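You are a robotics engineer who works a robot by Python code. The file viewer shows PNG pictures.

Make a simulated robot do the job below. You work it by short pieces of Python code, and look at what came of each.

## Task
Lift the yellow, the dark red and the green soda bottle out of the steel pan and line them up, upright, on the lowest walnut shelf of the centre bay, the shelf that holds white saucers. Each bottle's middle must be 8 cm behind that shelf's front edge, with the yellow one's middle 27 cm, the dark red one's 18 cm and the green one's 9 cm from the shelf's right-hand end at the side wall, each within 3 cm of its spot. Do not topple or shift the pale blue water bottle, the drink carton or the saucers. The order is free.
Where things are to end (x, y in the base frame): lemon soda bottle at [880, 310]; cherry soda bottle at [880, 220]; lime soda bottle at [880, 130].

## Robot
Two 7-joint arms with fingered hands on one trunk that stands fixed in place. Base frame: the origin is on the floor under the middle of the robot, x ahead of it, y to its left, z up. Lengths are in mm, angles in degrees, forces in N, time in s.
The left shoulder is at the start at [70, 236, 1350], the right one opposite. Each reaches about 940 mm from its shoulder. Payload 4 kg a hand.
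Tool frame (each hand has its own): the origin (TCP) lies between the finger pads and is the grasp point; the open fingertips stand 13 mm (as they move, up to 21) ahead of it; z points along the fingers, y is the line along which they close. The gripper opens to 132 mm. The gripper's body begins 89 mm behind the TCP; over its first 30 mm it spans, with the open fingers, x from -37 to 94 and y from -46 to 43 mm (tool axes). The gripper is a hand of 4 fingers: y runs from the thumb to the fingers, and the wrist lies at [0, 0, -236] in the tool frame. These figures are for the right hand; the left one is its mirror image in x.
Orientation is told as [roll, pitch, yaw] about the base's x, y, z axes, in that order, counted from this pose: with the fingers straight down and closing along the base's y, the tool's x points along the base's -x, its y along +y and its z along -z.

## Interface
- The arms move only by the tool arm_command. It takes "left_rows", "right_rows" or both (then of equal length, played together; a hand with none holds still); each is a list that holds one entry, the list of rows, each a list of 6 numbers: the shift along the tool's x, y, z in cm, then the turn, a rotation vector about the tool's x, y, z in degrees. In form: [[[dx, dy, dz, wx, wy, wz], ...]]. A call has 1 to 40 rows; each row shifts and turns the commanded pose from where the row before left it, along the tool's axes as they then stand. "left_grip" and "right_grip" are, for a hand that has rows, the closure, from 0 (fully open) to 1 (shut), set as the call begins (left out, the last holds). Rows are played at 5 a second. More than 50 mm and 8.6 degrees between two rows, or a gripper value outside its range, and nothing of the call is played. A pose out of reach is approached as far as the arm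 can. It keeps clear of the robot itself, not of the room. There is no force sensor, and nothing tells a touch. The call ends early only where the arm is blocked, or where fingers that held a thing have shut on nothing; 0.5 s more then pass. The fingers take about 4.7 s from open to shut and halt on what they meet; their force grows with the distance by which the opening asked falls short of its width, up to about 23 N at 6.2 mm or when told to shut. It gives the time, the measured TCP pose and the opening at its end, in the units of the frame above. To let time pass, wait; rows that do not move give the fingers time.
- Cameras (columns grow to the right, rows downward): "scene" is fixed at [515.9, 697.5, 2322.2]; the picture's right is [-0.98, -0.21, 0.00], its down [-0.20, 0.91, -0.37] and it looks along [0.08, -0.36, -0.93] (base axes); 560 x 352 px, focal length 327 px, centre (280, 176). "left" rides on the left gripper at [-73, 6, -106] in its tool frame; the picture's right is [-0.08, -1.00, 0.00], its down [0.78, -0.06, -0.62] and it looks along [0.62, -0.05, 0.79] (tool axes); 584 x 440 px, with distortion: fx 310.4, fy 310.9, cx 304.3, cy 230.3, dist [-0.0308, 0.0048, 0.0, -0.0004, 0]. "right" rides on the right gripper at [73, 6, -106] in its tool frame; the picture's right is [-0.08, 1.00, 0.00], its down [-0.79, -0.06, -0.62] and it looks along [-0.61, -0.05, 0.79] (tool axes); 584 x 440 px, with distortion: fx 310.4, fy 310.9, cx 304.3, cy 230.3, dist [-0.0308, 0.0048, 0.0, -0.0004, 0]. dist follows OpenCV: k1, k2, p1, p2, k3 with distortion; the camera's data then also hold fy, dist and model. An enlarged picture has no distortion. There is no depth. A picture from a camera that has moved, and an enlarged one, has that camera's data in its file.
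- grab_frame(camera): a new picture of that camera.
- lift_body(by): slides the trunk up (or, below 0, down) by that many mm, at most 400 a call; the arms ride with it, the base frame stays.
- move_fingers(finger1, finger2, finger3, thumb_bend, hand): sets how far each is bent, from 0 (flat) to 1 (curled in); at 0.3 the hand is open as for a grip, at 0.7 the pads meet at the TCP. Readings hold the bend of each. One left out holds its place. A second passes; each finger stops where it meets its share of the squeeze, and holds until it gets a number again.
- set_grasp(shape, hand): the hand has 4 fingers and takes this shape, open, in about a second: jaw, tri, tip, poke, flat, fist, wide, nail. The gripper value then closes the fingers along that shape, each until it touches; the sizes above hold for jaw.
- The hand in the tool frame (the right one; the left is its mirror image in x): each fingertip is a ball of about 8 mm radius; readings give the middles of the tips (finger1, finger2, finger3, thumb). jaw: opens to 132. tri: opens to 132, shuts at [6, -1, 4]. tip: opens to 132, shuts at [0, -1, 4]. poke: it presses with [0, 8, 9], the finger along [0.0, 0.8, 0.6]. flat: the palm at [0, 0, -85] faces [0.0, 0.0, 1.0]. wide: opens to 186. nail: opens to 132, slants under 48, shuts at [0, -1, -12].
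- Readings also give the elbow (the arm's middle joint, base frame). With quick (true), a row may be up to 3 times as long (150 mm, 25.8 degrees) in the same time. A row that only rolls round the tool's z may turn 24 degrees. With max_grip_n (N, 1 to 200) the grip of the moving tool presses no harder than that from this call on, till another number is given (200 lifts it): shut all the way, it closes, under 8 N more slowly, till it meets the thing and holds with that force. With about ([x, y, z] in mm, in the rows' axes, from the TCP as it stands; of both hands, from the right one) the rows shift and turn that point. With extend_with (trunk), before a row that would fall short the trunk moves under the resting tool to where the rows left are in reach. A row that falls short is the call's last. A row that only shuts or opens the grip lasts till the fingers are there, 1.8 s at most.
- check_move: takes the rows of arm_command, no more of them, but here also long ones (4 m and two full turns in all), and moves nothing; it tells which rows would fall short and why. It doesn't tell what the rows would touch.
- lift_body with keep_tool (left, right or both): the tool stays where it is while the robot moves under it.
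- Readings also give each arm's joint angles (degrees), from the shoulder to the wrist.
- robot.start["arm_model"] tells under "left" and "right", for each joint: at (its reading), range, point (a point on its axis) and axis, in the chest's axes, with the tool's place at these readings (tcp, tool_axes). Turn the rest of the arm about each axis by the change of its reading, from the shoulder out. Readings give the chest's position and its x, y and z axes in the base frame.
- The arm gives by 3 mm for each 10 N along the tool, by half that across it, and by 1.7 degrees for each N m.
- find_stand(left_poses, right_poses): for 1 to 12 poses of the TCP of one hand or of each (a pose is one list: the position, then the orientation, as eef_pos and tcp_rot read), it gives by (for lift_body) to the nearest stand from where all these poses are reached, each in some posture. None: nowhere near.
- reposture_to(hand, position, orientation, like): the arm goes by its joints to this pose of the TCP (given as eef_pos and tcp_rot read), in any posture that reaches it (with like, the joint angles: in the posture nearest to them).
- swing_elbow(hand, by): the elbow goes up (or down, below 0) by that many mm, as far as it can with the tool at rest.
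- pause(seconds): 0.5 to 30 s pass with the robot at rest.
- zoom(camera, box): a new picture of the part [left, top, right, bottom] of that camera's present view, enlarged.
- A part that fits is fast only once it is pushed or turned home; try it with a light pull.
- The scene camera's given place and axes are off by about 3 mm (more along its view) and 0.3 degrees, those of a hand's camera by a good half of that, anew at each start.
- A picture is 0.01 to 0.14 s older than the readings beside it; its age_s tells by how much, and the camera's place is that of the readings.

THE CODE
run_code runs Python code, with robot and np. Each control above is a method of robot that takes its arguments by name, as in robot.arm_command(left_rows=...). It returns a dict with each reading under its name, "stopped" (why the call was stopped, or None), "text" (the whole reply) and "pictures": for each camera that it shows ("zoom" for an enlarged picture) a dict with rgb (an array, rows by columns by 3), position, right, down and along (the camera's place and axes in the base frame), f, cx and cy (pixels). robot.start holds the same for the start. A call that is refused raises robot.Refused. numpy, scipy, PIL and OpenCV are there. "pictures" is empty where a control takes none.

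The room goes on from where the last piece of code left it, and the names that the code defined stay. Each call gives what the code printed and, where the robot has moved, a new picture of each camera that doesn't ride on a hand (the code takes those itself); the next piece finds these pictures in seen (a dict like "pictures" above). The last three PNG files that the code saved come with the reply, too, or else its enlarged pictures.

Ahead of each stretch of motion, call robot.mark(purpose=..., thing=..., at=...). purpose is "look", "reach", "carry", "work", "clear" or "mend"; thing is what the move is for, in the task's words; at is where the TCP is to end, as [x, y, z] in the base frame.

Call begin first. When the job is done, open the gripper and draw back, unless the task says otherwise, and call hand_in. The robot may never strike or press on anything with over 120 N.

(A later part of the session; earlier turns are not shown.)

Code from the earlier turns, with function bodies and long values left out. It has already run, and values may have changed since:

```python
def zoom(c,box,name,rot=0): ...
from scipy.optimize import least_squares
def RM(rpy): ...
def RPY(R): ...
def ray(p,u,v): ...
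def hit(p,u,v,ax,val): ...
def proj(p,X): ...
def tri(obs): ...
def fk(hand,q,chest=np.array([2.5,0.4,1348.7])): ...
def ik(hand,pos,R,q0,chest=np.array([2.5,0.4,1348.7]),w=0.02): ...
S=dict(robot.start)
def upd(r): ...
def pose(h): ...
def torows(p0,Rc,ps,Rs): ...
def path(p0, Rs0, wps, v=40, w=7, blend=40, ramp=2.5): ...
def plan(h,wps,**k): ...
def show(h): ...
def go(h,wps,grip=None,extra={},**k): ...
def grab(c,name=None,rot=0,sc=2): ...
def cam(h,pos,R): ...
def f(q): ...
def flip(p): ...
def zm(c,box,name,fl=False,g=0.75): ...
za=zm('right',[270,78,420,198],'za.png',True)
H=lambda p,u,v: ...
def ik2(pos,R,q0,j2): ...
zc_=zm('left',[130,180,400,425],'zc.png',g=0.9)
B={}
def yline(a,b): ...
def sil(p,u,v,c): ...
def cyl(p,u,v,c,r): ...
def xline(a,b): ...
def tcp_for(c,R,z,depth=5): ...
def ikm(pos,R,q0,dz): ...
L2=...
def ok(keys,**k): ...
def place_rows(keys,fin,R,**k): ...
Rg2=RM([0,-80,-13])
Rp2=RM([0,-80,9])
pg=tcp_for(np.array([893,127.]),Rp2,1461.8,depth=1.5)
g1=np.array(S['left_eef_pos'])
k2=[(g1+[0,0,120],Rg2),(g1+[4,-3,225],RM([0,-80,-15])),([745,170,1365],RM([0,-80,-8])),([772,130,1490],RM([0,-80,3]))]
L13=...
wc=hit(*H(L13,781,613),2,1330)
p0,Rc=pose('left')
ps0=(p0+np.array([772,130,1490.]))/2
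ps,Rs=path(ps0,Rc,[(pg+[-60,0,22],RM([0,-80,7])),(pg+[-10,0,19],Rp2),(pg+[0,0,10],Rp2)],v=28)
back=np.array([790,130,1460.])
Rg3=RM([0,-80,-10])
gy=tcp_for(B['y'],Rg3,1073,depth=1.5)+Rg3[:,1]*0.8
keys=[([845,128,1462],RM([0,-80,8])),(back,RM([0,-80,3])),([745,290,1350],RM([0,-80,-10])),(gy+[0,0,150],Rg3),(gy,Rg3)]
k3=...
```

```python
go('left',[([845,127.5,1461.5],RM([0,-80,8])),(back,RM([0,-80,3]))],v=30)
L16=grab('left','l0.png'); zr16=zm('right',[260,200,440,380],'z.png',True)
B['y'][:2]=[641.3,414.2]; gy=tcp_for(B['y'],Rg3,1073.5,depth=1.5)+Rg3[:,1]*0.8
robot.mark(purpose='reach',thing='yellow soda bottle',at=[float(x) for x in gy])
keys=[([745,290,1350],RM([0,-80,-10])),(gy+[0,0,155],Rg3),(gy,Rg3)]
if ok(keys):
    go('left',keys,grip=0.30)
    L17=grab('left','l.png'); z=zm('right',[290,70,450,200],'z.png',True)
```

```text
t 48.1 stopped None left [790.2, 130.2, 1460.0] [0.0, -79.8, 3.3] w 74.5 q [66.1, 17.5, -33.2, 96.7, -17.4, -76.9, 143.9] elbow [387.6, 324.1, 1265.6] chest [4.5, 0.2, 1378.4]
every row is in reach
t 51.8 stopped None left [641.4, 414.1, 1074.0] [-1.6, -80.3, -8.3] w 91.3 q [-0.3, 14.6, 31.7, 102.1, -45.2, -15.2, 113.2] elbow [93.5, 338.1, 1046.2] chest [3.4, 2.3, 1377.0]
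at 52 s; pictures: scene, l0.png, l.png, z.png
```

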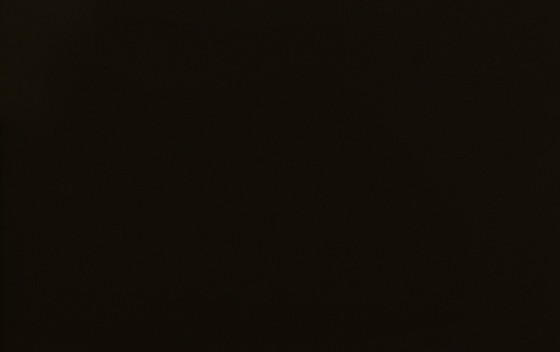

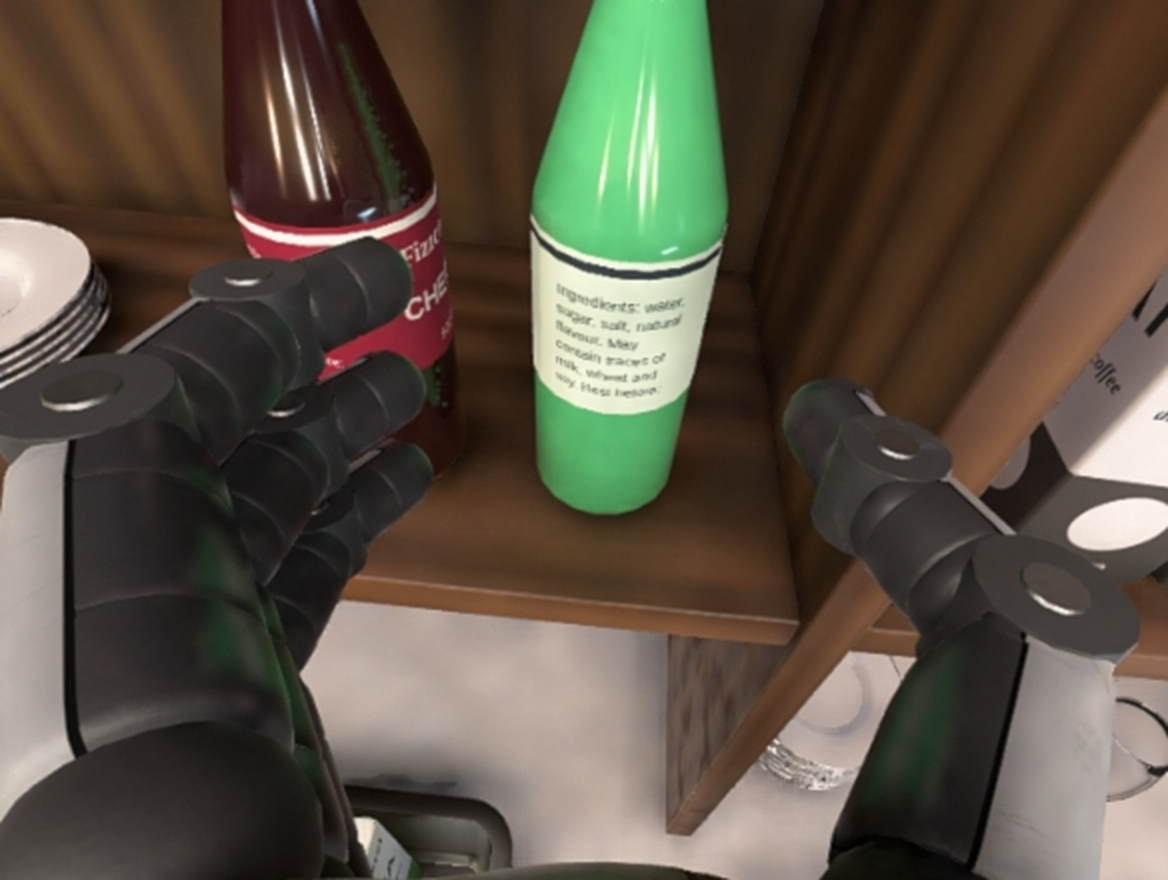

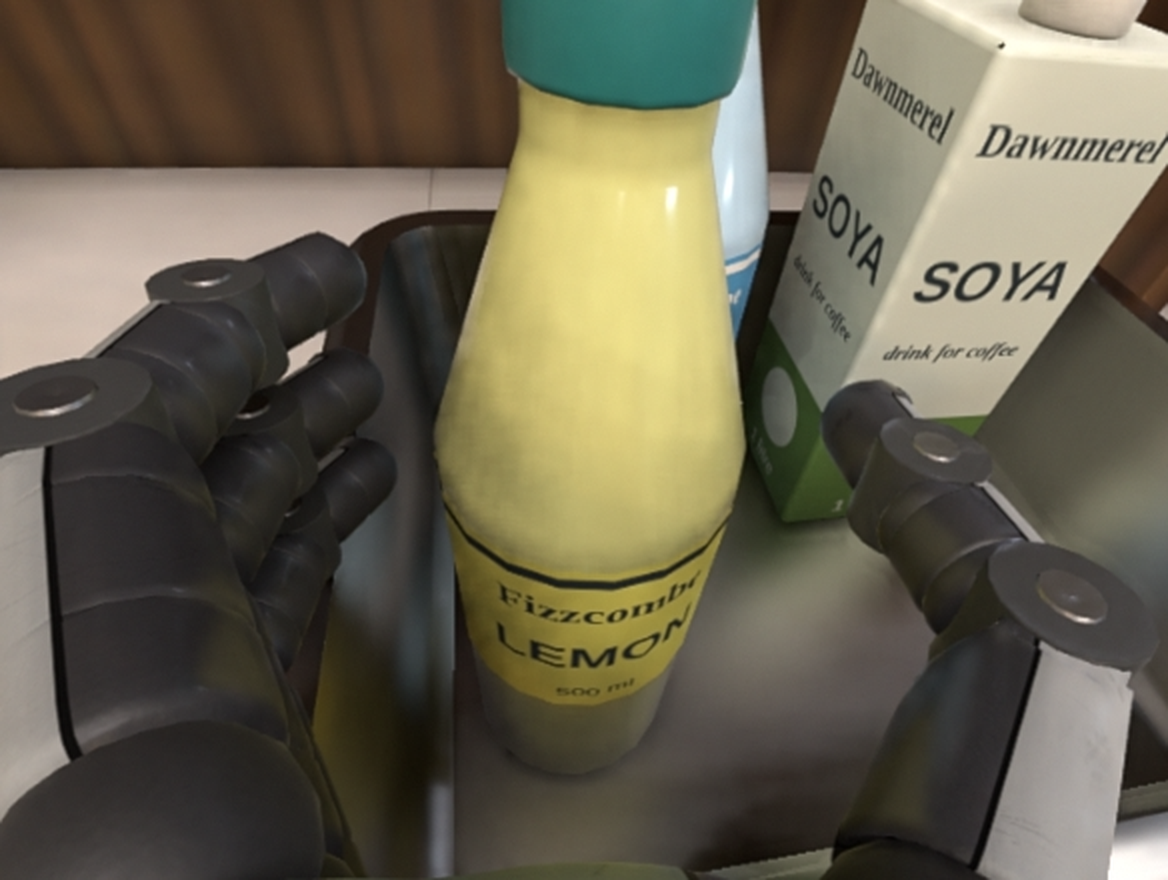

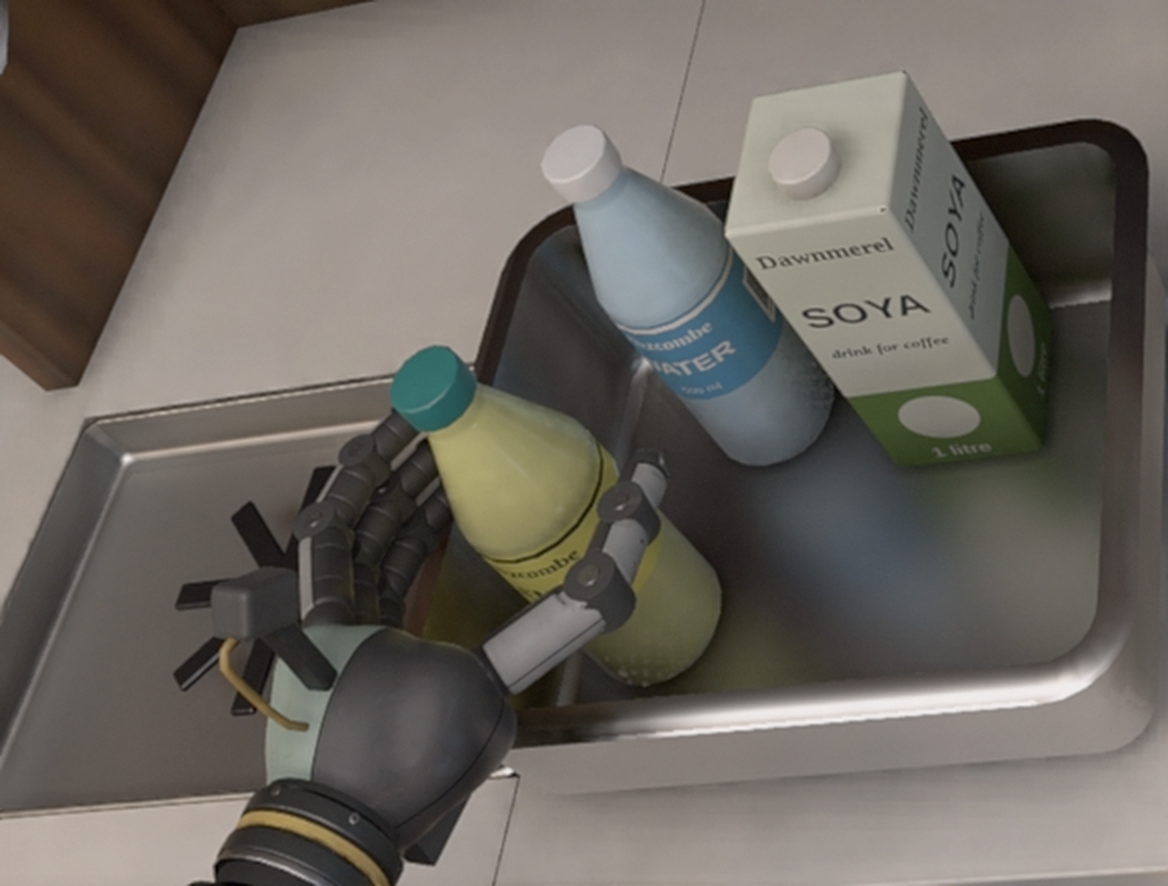

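```python
upd(robot.arm_command(left_rows=[[[0.08,0.15,-0.08,0,0,0]]],left_grip=1.0)); show('left'); print(S['left_fingertips'])
L18=grab('left','l0.png')
g1=np.array(S['left_eef_pos'])
Rp3=RM([0,-80,-20]); py=tcp_for(np.array([893,316.]),Rp3,g1[2]+388.3,depth=1.5)
k3=[(g1+[0,0,130],Rg3),(g1+[2,0,240],RM([0,-80,-14])),([742,378,1375],Rp3),([770,340,1490],Rp3)]
if 47<S['left_width']<60 and ok(k3+[(py+[0,0,12],Rp3)]):
    robot.mark(purpose='carry',thing='yellow soda bottle',at=[float(x) for x in py])
    go('left',k3); print(S['left_fingertips'])
    L19=grab('left','l.png'); z=zm('right',[270,200,460,380],'z.png',True)
```

```text
t 53.2 stopped None left [641.6, 415.4, 1072.0] [-1.9, -80.4, -8.0] w 63.4 q [-0.3, 14.6, 31.8, 102.0, -45.2, -15.1, 113.2] elbow [93.5, 338.1, 1046.2] chest [3.4, 2.4, 1377.0]
[[-22.8, 36.3, 5.4], [0.0, 37.1, 5.0], [23.0, 39.0, 5.6], [-0.1, -44.7, 3.0]]
at 54 s; pictures: scene, l0.png
```

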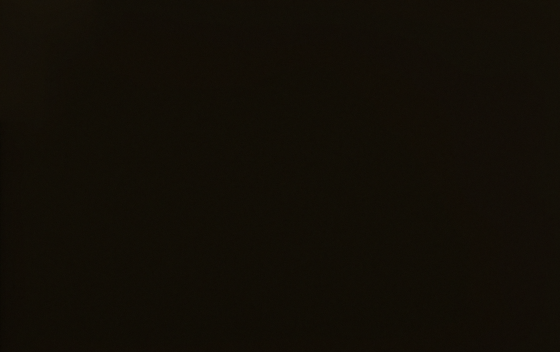

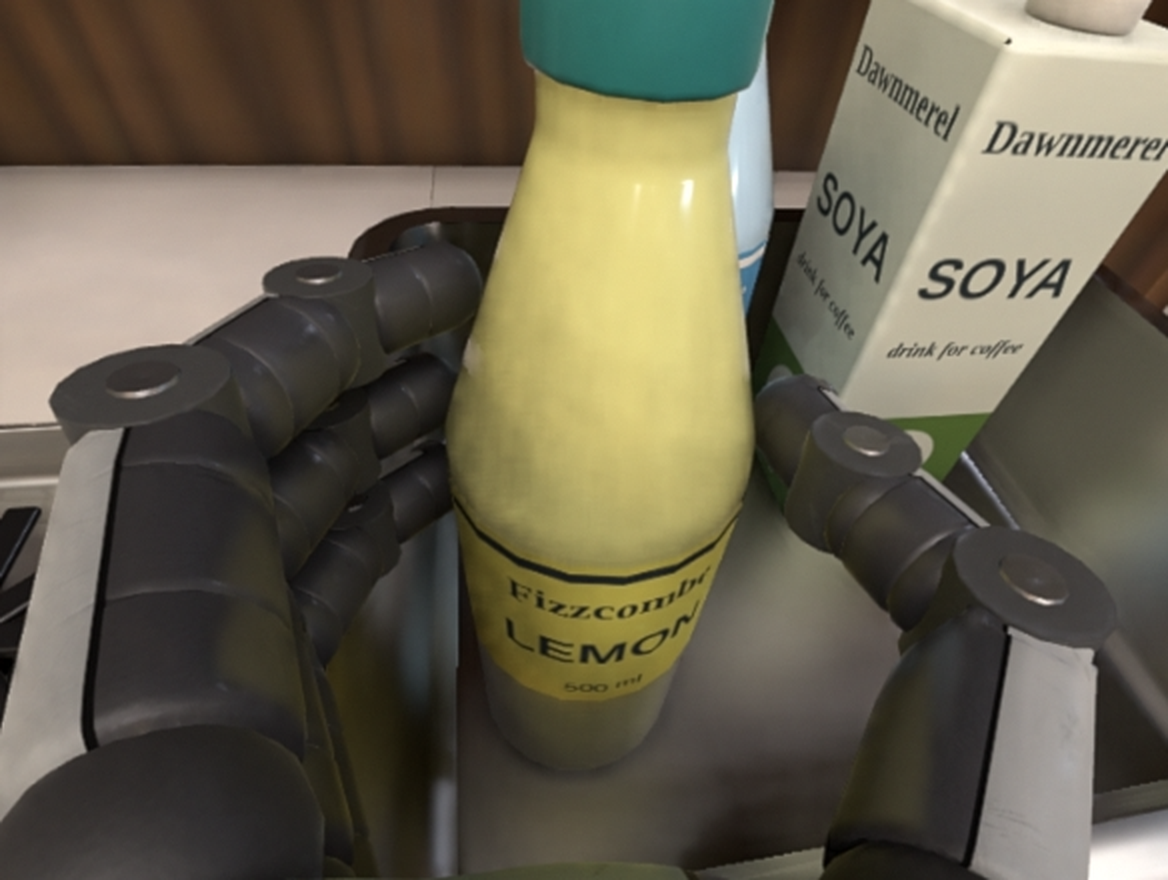

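```python
L18=grab('left','l0.png'); print(S['time'],S['left_width'],S['left_fingertips'])
if S['left_width']>54:
    upd(robot.pause(seconds=0.6)); print(S['time'],S['left_width'],S['left_fingertips'])
g1=np.array(S['left_eef_pos']); print(g1)
py=tcp_for(np.array([893,316.]),Rp3,g1[2]+388.5,depth=1.5)
k3=[(g1+[0,0,130],Rg3),(g1+[2,0,240],RM([0,-80,-14])),([742,378,1375],Rp3),([770,340,1490],Rp3)]
if 47<S['left_width']<56 and ok(k3+[(py+[0,0,12],Rp3)]):
    robot.mark(purpose='carry',thing='yellow soda bottle',at=[float(x) for x in py])
    go('left',k3); print(S['left_fingertips'])
    L19=grab('left','l.png'); z=zm('right',[270,200,460,380],'z.png',True)
```

```text
53.2 63.4 [[-22.8, 36.3, 5.4], [0.0, 37.1, 5.0], [23.0, 39.0, 5.6], [-0.1, -44.7, 3.0]]
54.2 52.5 [[-22.3, 30.4, 5.4], [-0.3, 34.2, 4.6], [22.7, 35.7, 4.7], [0.2, -35.5, 3.4]]
[ 641.6  415.2 1072. ]
every row is in reach
t 58.1 stopped None left [769.1, 337.2, 1491.4] [1.1, -79.7, -21.2] w 52.2 q [67.1, 35.4, 0.5, 83.6, -72.6, -31.9, 156.7] elbow [340.9, 440.5, 1296.9] chest [5.4, 1.8, 1377.6]
[[-22.3, 30.4, 5.4], [-0.3, 34.2, 4.6], [23.4, 35.7, 4.7], [0.2, -35.5, 3.4]]
at 58 s; pictures: scene, l0.png, l.png, z.png
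```

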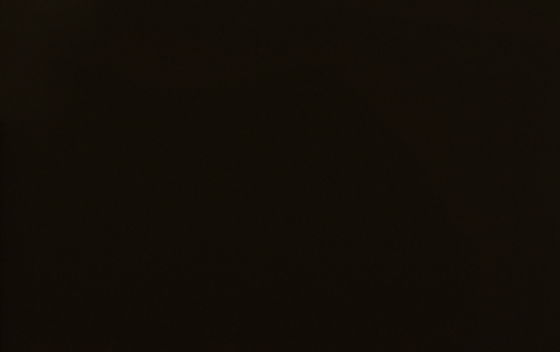

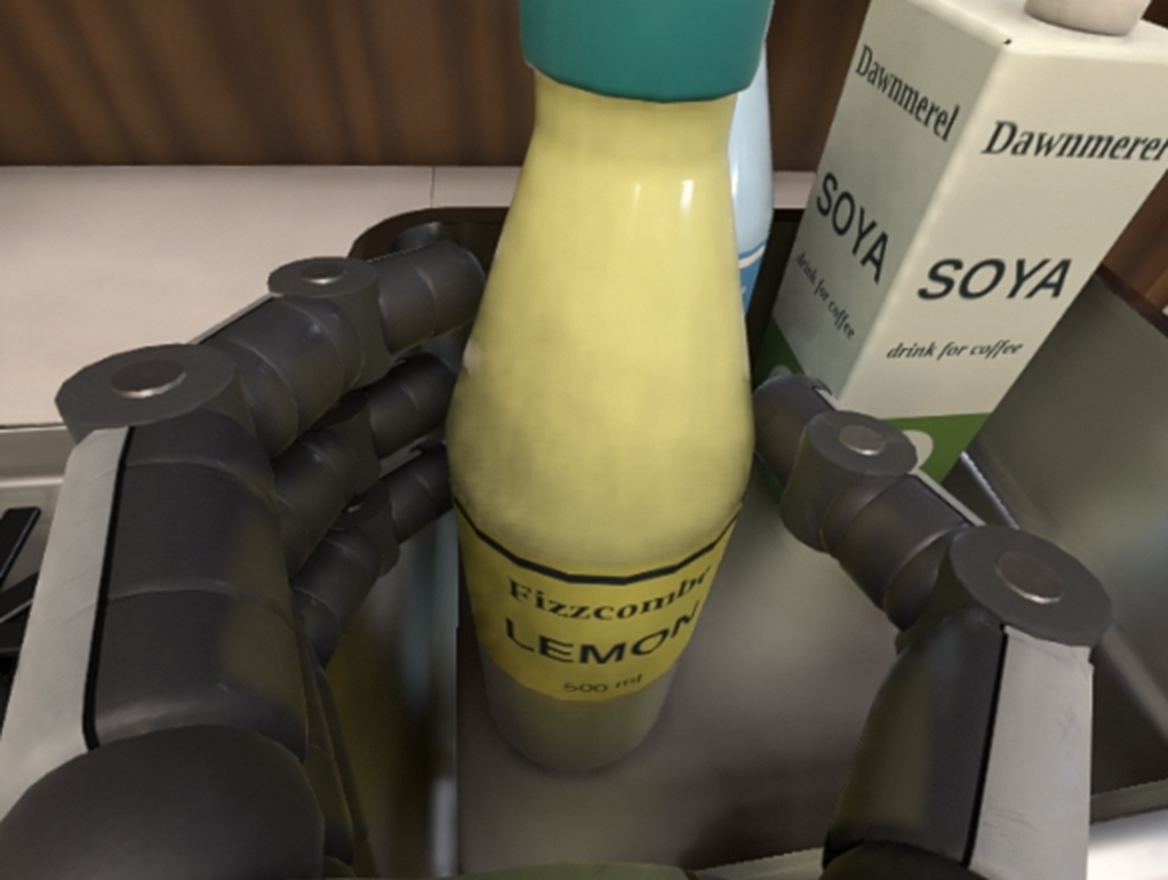

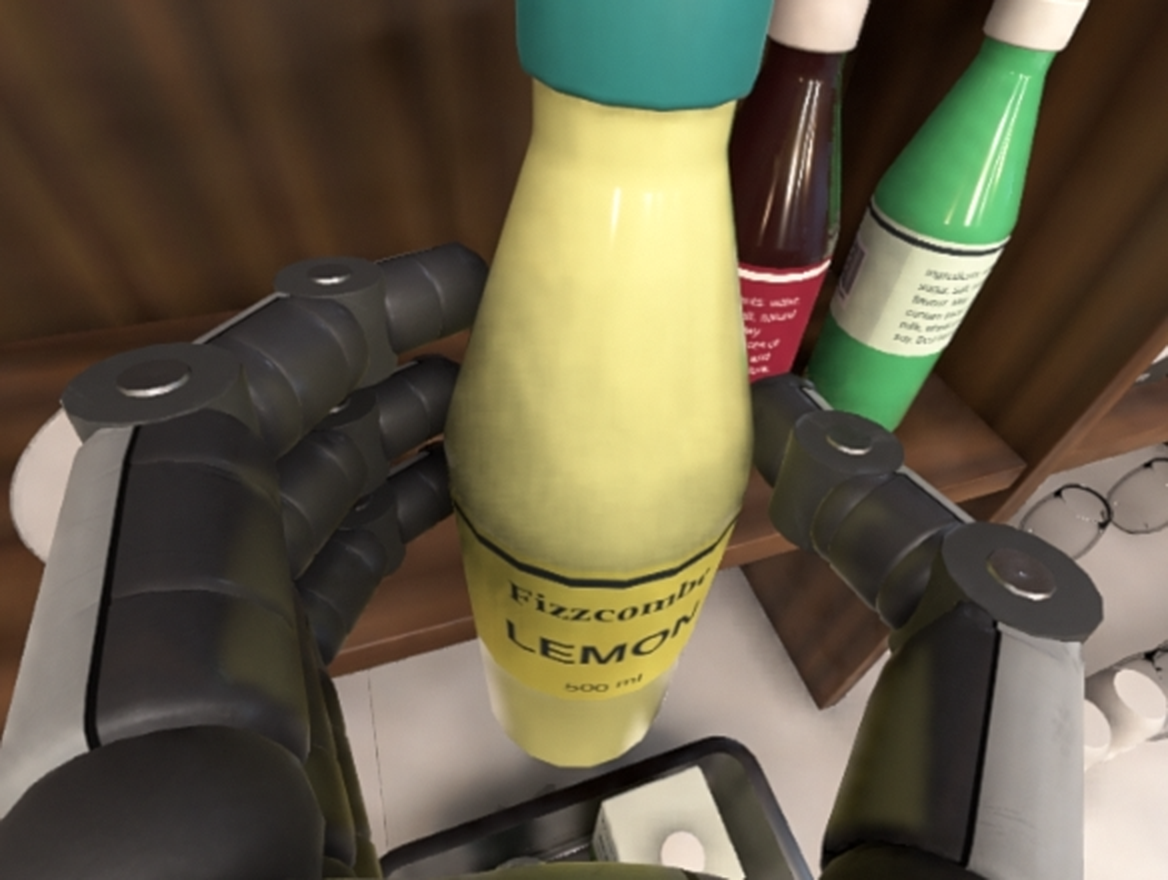

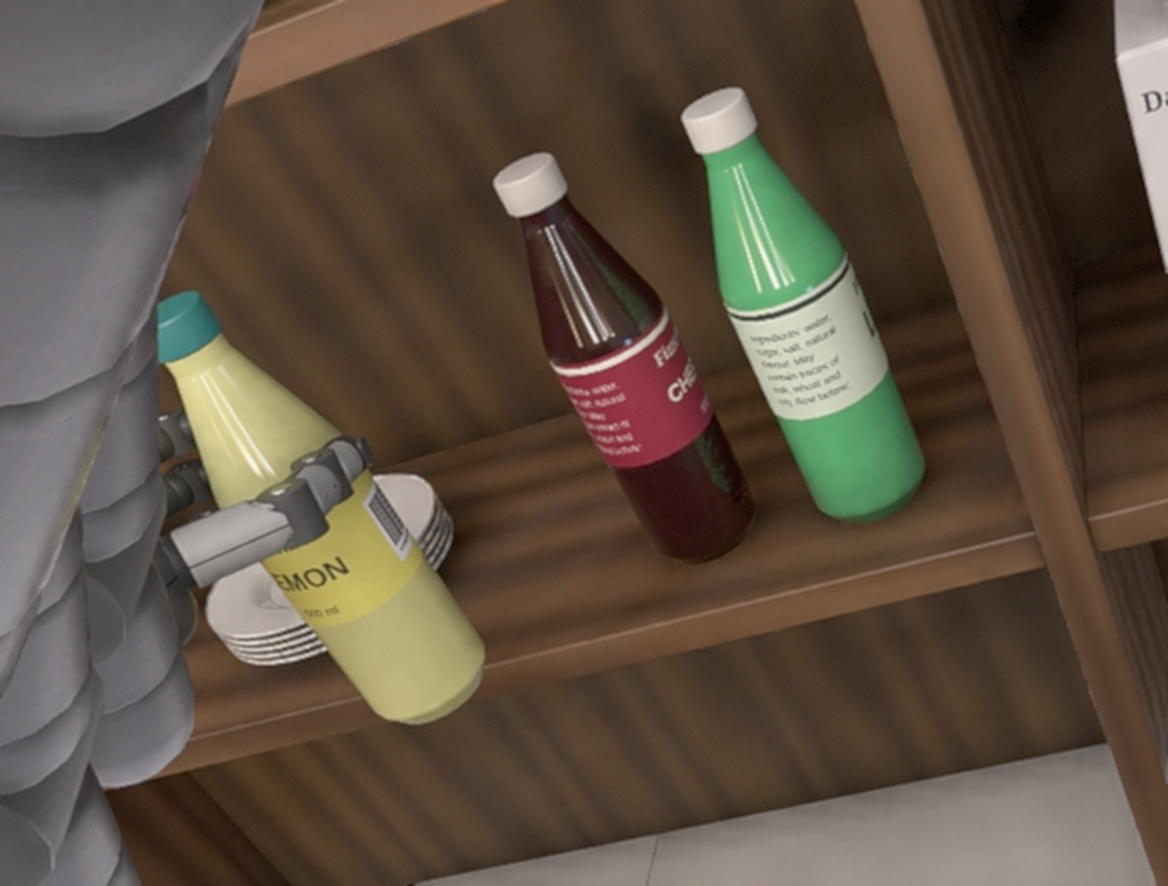

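```python
p0,Rc=pose('left'); ps0=(p0+np.array([770,340,1490.]))/2
ps,Rs=path(ps0,Rc,[(py+[-12,2,21],Rp3),(py+[0,0,10],Rp3)],v=30)
for h_ in (4.5,1.5,0): ps.append(py+[0,0,h_]); Rs.append(Rp3)
upd(robot.arm_command(left_rows=[torows(ps0,Rc,ps,Rs)])); show('left'); print(S['left_fingertips'])
back=np.array([745,368,1462.])
if S['left_eef_pos'][2]<1463.5 and not S['stopped']:
    robot.mark(purpose='clear',thing='yellow soda bottle',at=[float(x) for x in back])
    upd(robot.arm_command(left_rows=[[[0]*6]],left_grip=0.40)); show('left')
L20=grab('left','l.png'); z=zm('right',[270,200,460,380],'z.png',True)
```

```text
t 60.2 stopped None left [893.6, 316.7, 1460.5] [-2.2, -79.9, -17.7] w 52.2 q [76.3, 26.9, -9.5, 54.4, -52.7, -27.3, 133.3] elbow [378.8, 388.1, 1334.9] chest [6.0, 1.5, 1377.0]
[[-22.3, 30.4, 5.4], [-0.3, 34.2, 4.6], [23.4, 35.7, 4.7], [0.2, -35.5, 3.4]]
t 61.5 stopped None left [893.5, 315.6, 1460.6] [-2.0, -80.0, -17.9] w 77.6 q [76.3, 26.8, -9.5, 54.4, -52.7, -27.3, 133.2] elbow [378.8, 388.1, 1334.9] chest [3.9, 0.6, 1377.8]
at 62 s; pictures: scene, l.png, z.png
```

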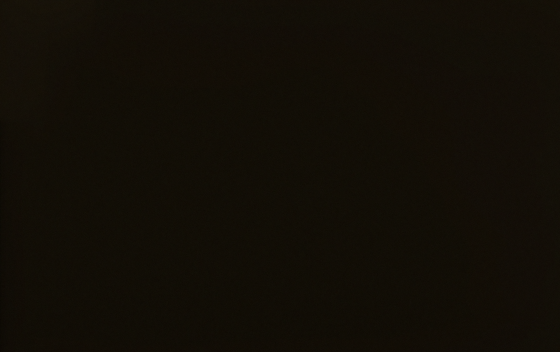

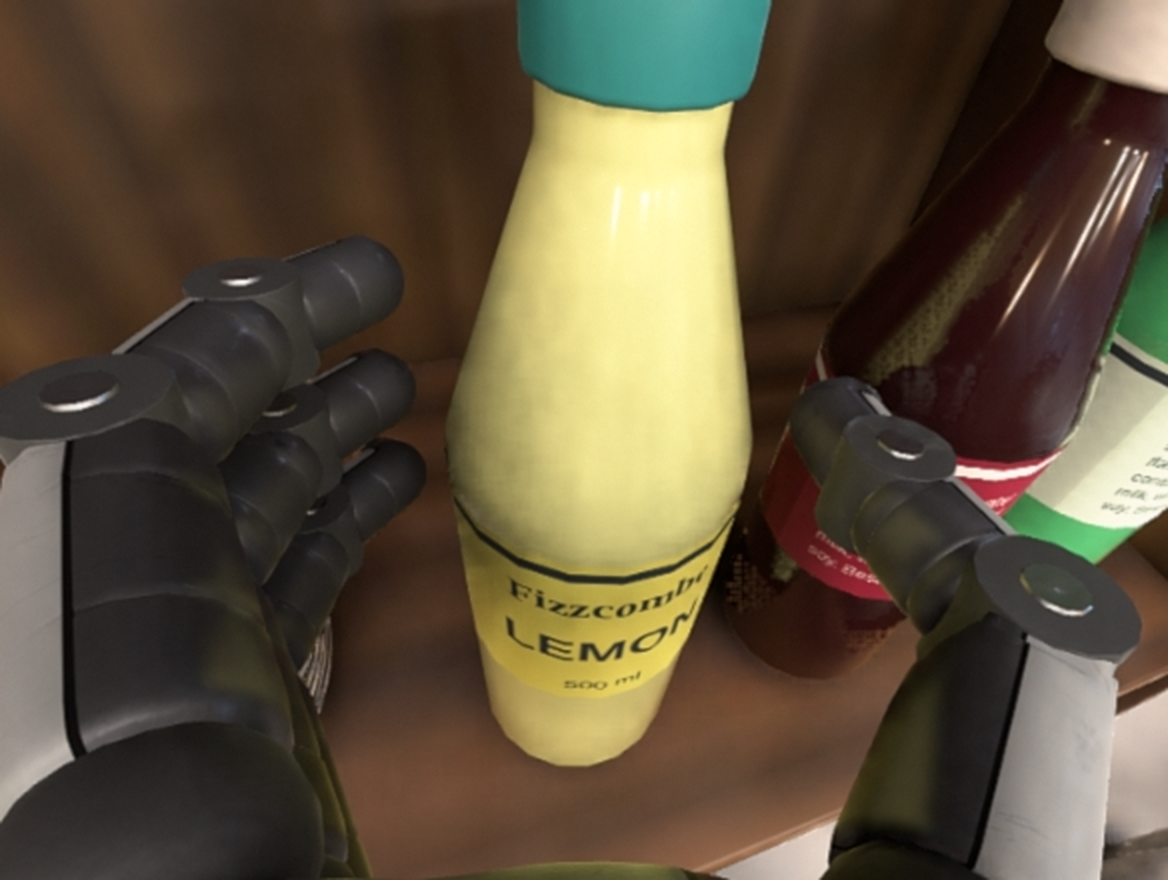

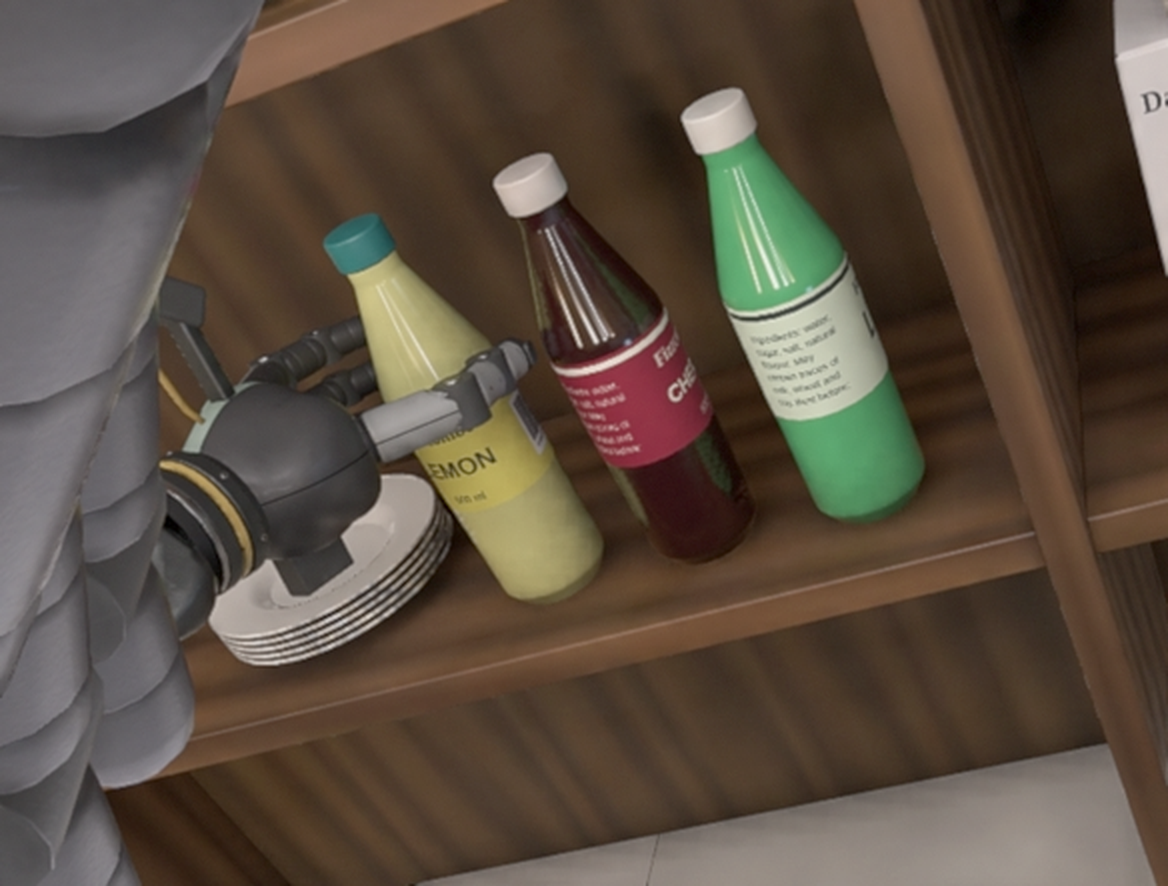

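```python
p0,Rc=pose('left'); fw=Rc[:,2].copy(); fw[2]=0; fw/=np.linalg.norm(fw)
end=p0-170*fw+[0,0,5]
robot.mark(purpose='clear',thing='yellow soda bottle',at=[float(x) for x in end])
if ok([(p0-60*fw,Rc),(end,Rc)]):
    go('left',[(p0-60*fw,Rc)],v=30)
    go('left',[(end,Rc)],grip=0.0,v=20)
L21=grab('left','l.png'); zf=zm('right',[270,200,460,380],'z.png',True); zp=zm('right',[270,78,420,198],'zp.png',True)
print(S['left_width'])
```

```text
every row is in reach
t 62.8 stopped None left [836.5, 336.2, 1460.7] [-2.3, -79.8, -17.7] w 78.0 q [68.7, 31.4, -3.3, 70.0, -61.2, -30.2, 142.8] elbow [357.5, 414.6, 1298.7] chest [3.6, 0.8, 1377.8]
t 64.8 stopped None left [734.0, 374.1, 1463.7] [-1.0, -80.3, -18.9] w 131.8 q [58.5, 41.2, 5.9, 91.1, -74.0, -26.4, 160.0] elbow [311.1, 465.2, 1269.5] chest [4.0, 1.3, 1375.8]
131.8
at 65 s; pictures: scene, l.png, z.png, zp.png
```

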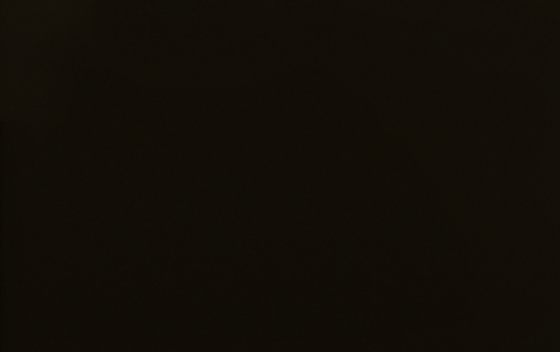

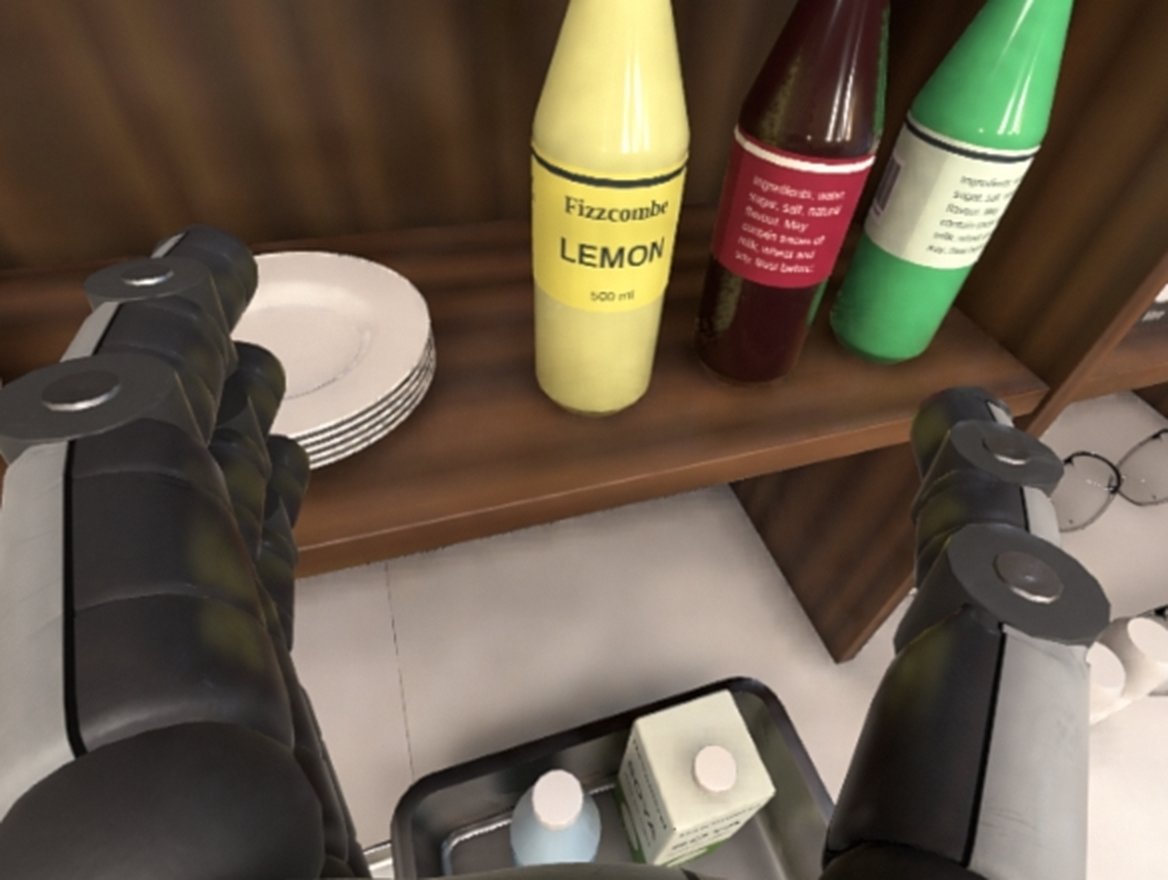

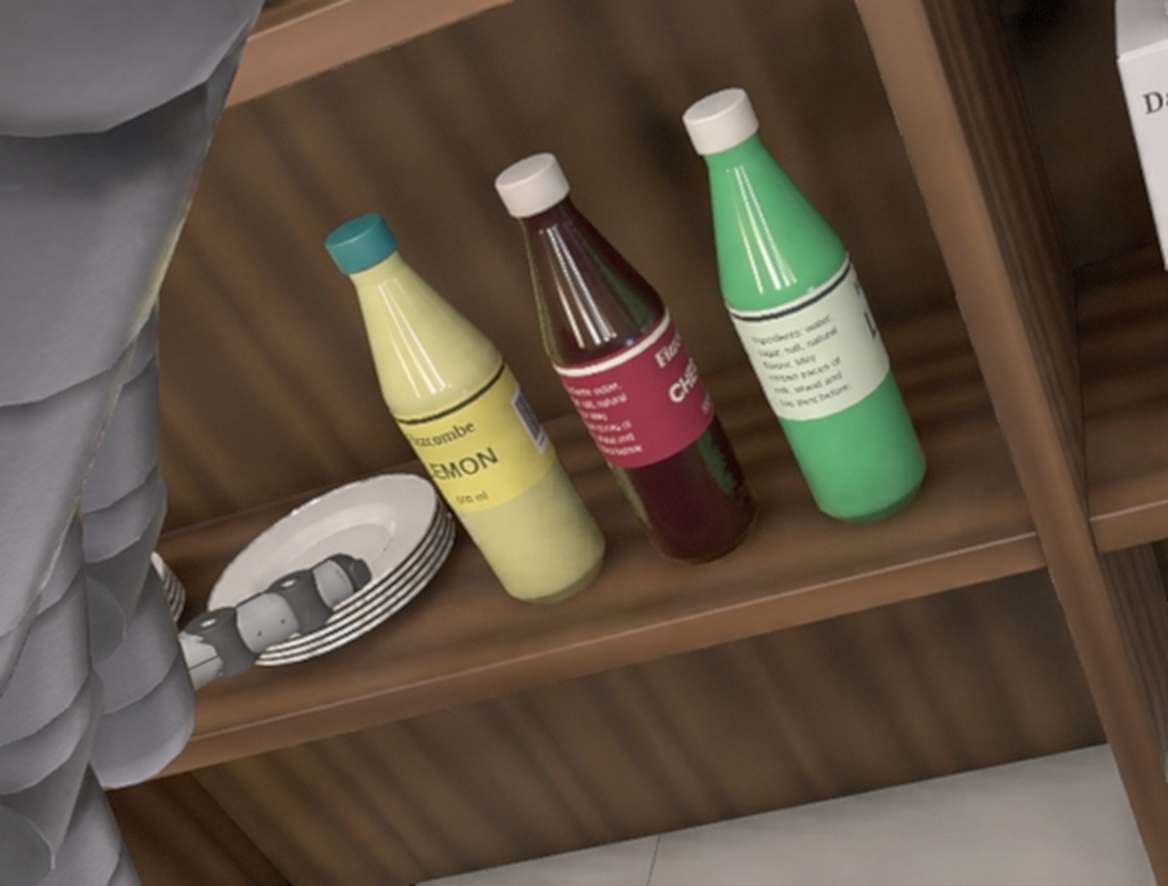

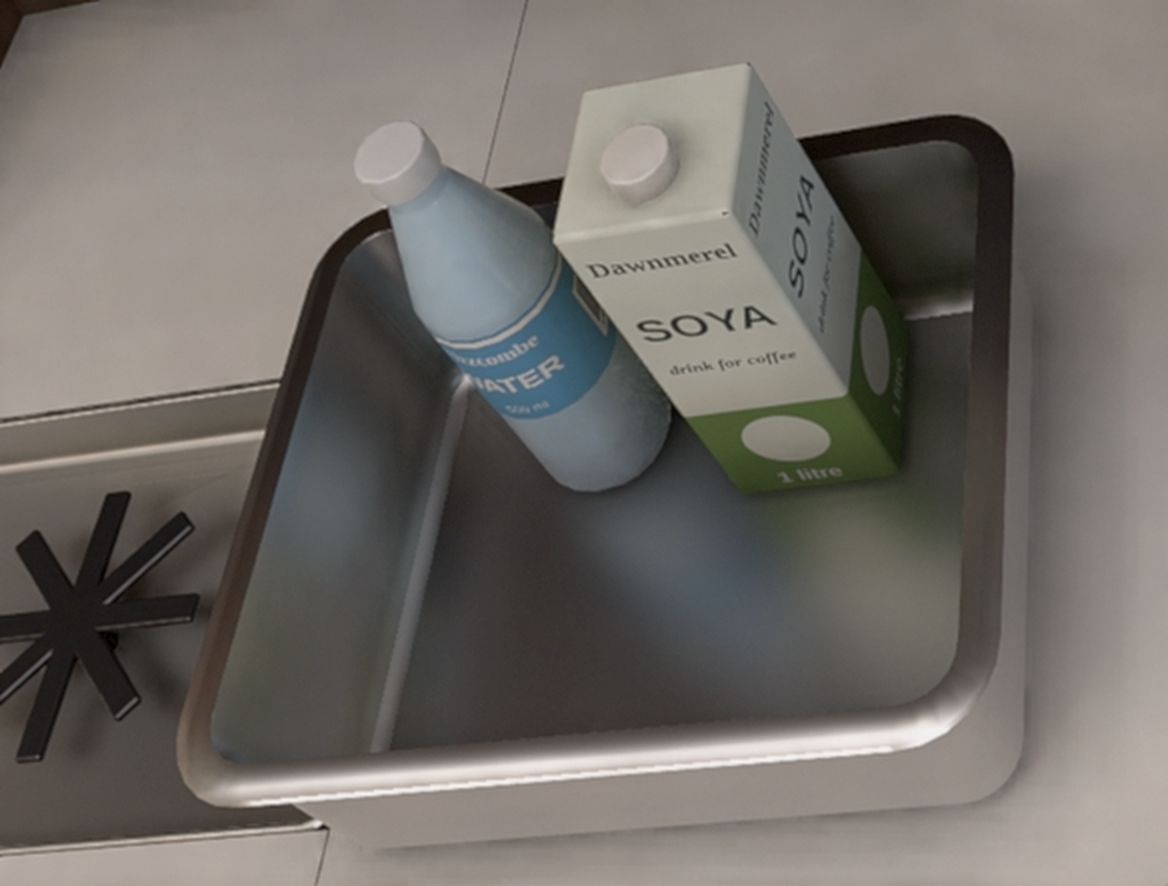

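```python
cn,e=tri([H(zf,1036,533),H(L21,1048,388)]); print('shelf corner',cn,e)
for n,c0,ob in [('yellow',[893,316],[H(L21,533,270),H(L21,668,275),H(zf,455,508),H(zf,555,455)]),('red',[893,223],[H(L21,714,252),H(L21,830,275),H(zf,610,462),H(zf,715,412)]),('green',[893,128],[H(L21,864,228),H(L21,975,263),H(zf,777,415),H(zf,889,368)])]:
    def f(c):
        o=[]
        for a in ob:
            p,d=ray(*a); d=d[:2]/np.linalg.norm(d[:2]); m=c[:2]-p[:2]; o.append(abs(m[0]*d[1]-m[1]*d[0])-c[2])
        return o
    s=least_squares(f,np.r_[c0,32.]); print(n,s.x,'behind edge',round(s.x[0]-cn[0]),'from wall',round(s.x[1]-cn[1]))
```

```text
shelf corner [ 824.    40.6 1326.5] [0.6, 0.6]
yellow [895.9 315.8  31.1] behind edge 72 from wall 275
red [893.7 221.2  30.3] behind edge 70 from wall 181
green [891.5 126.7  30.8] behind edge 68 from wall 86
at 65 s; pictures: none, as the robot has not moved
```

Request:
hand_in()

```text
Handed in.
```

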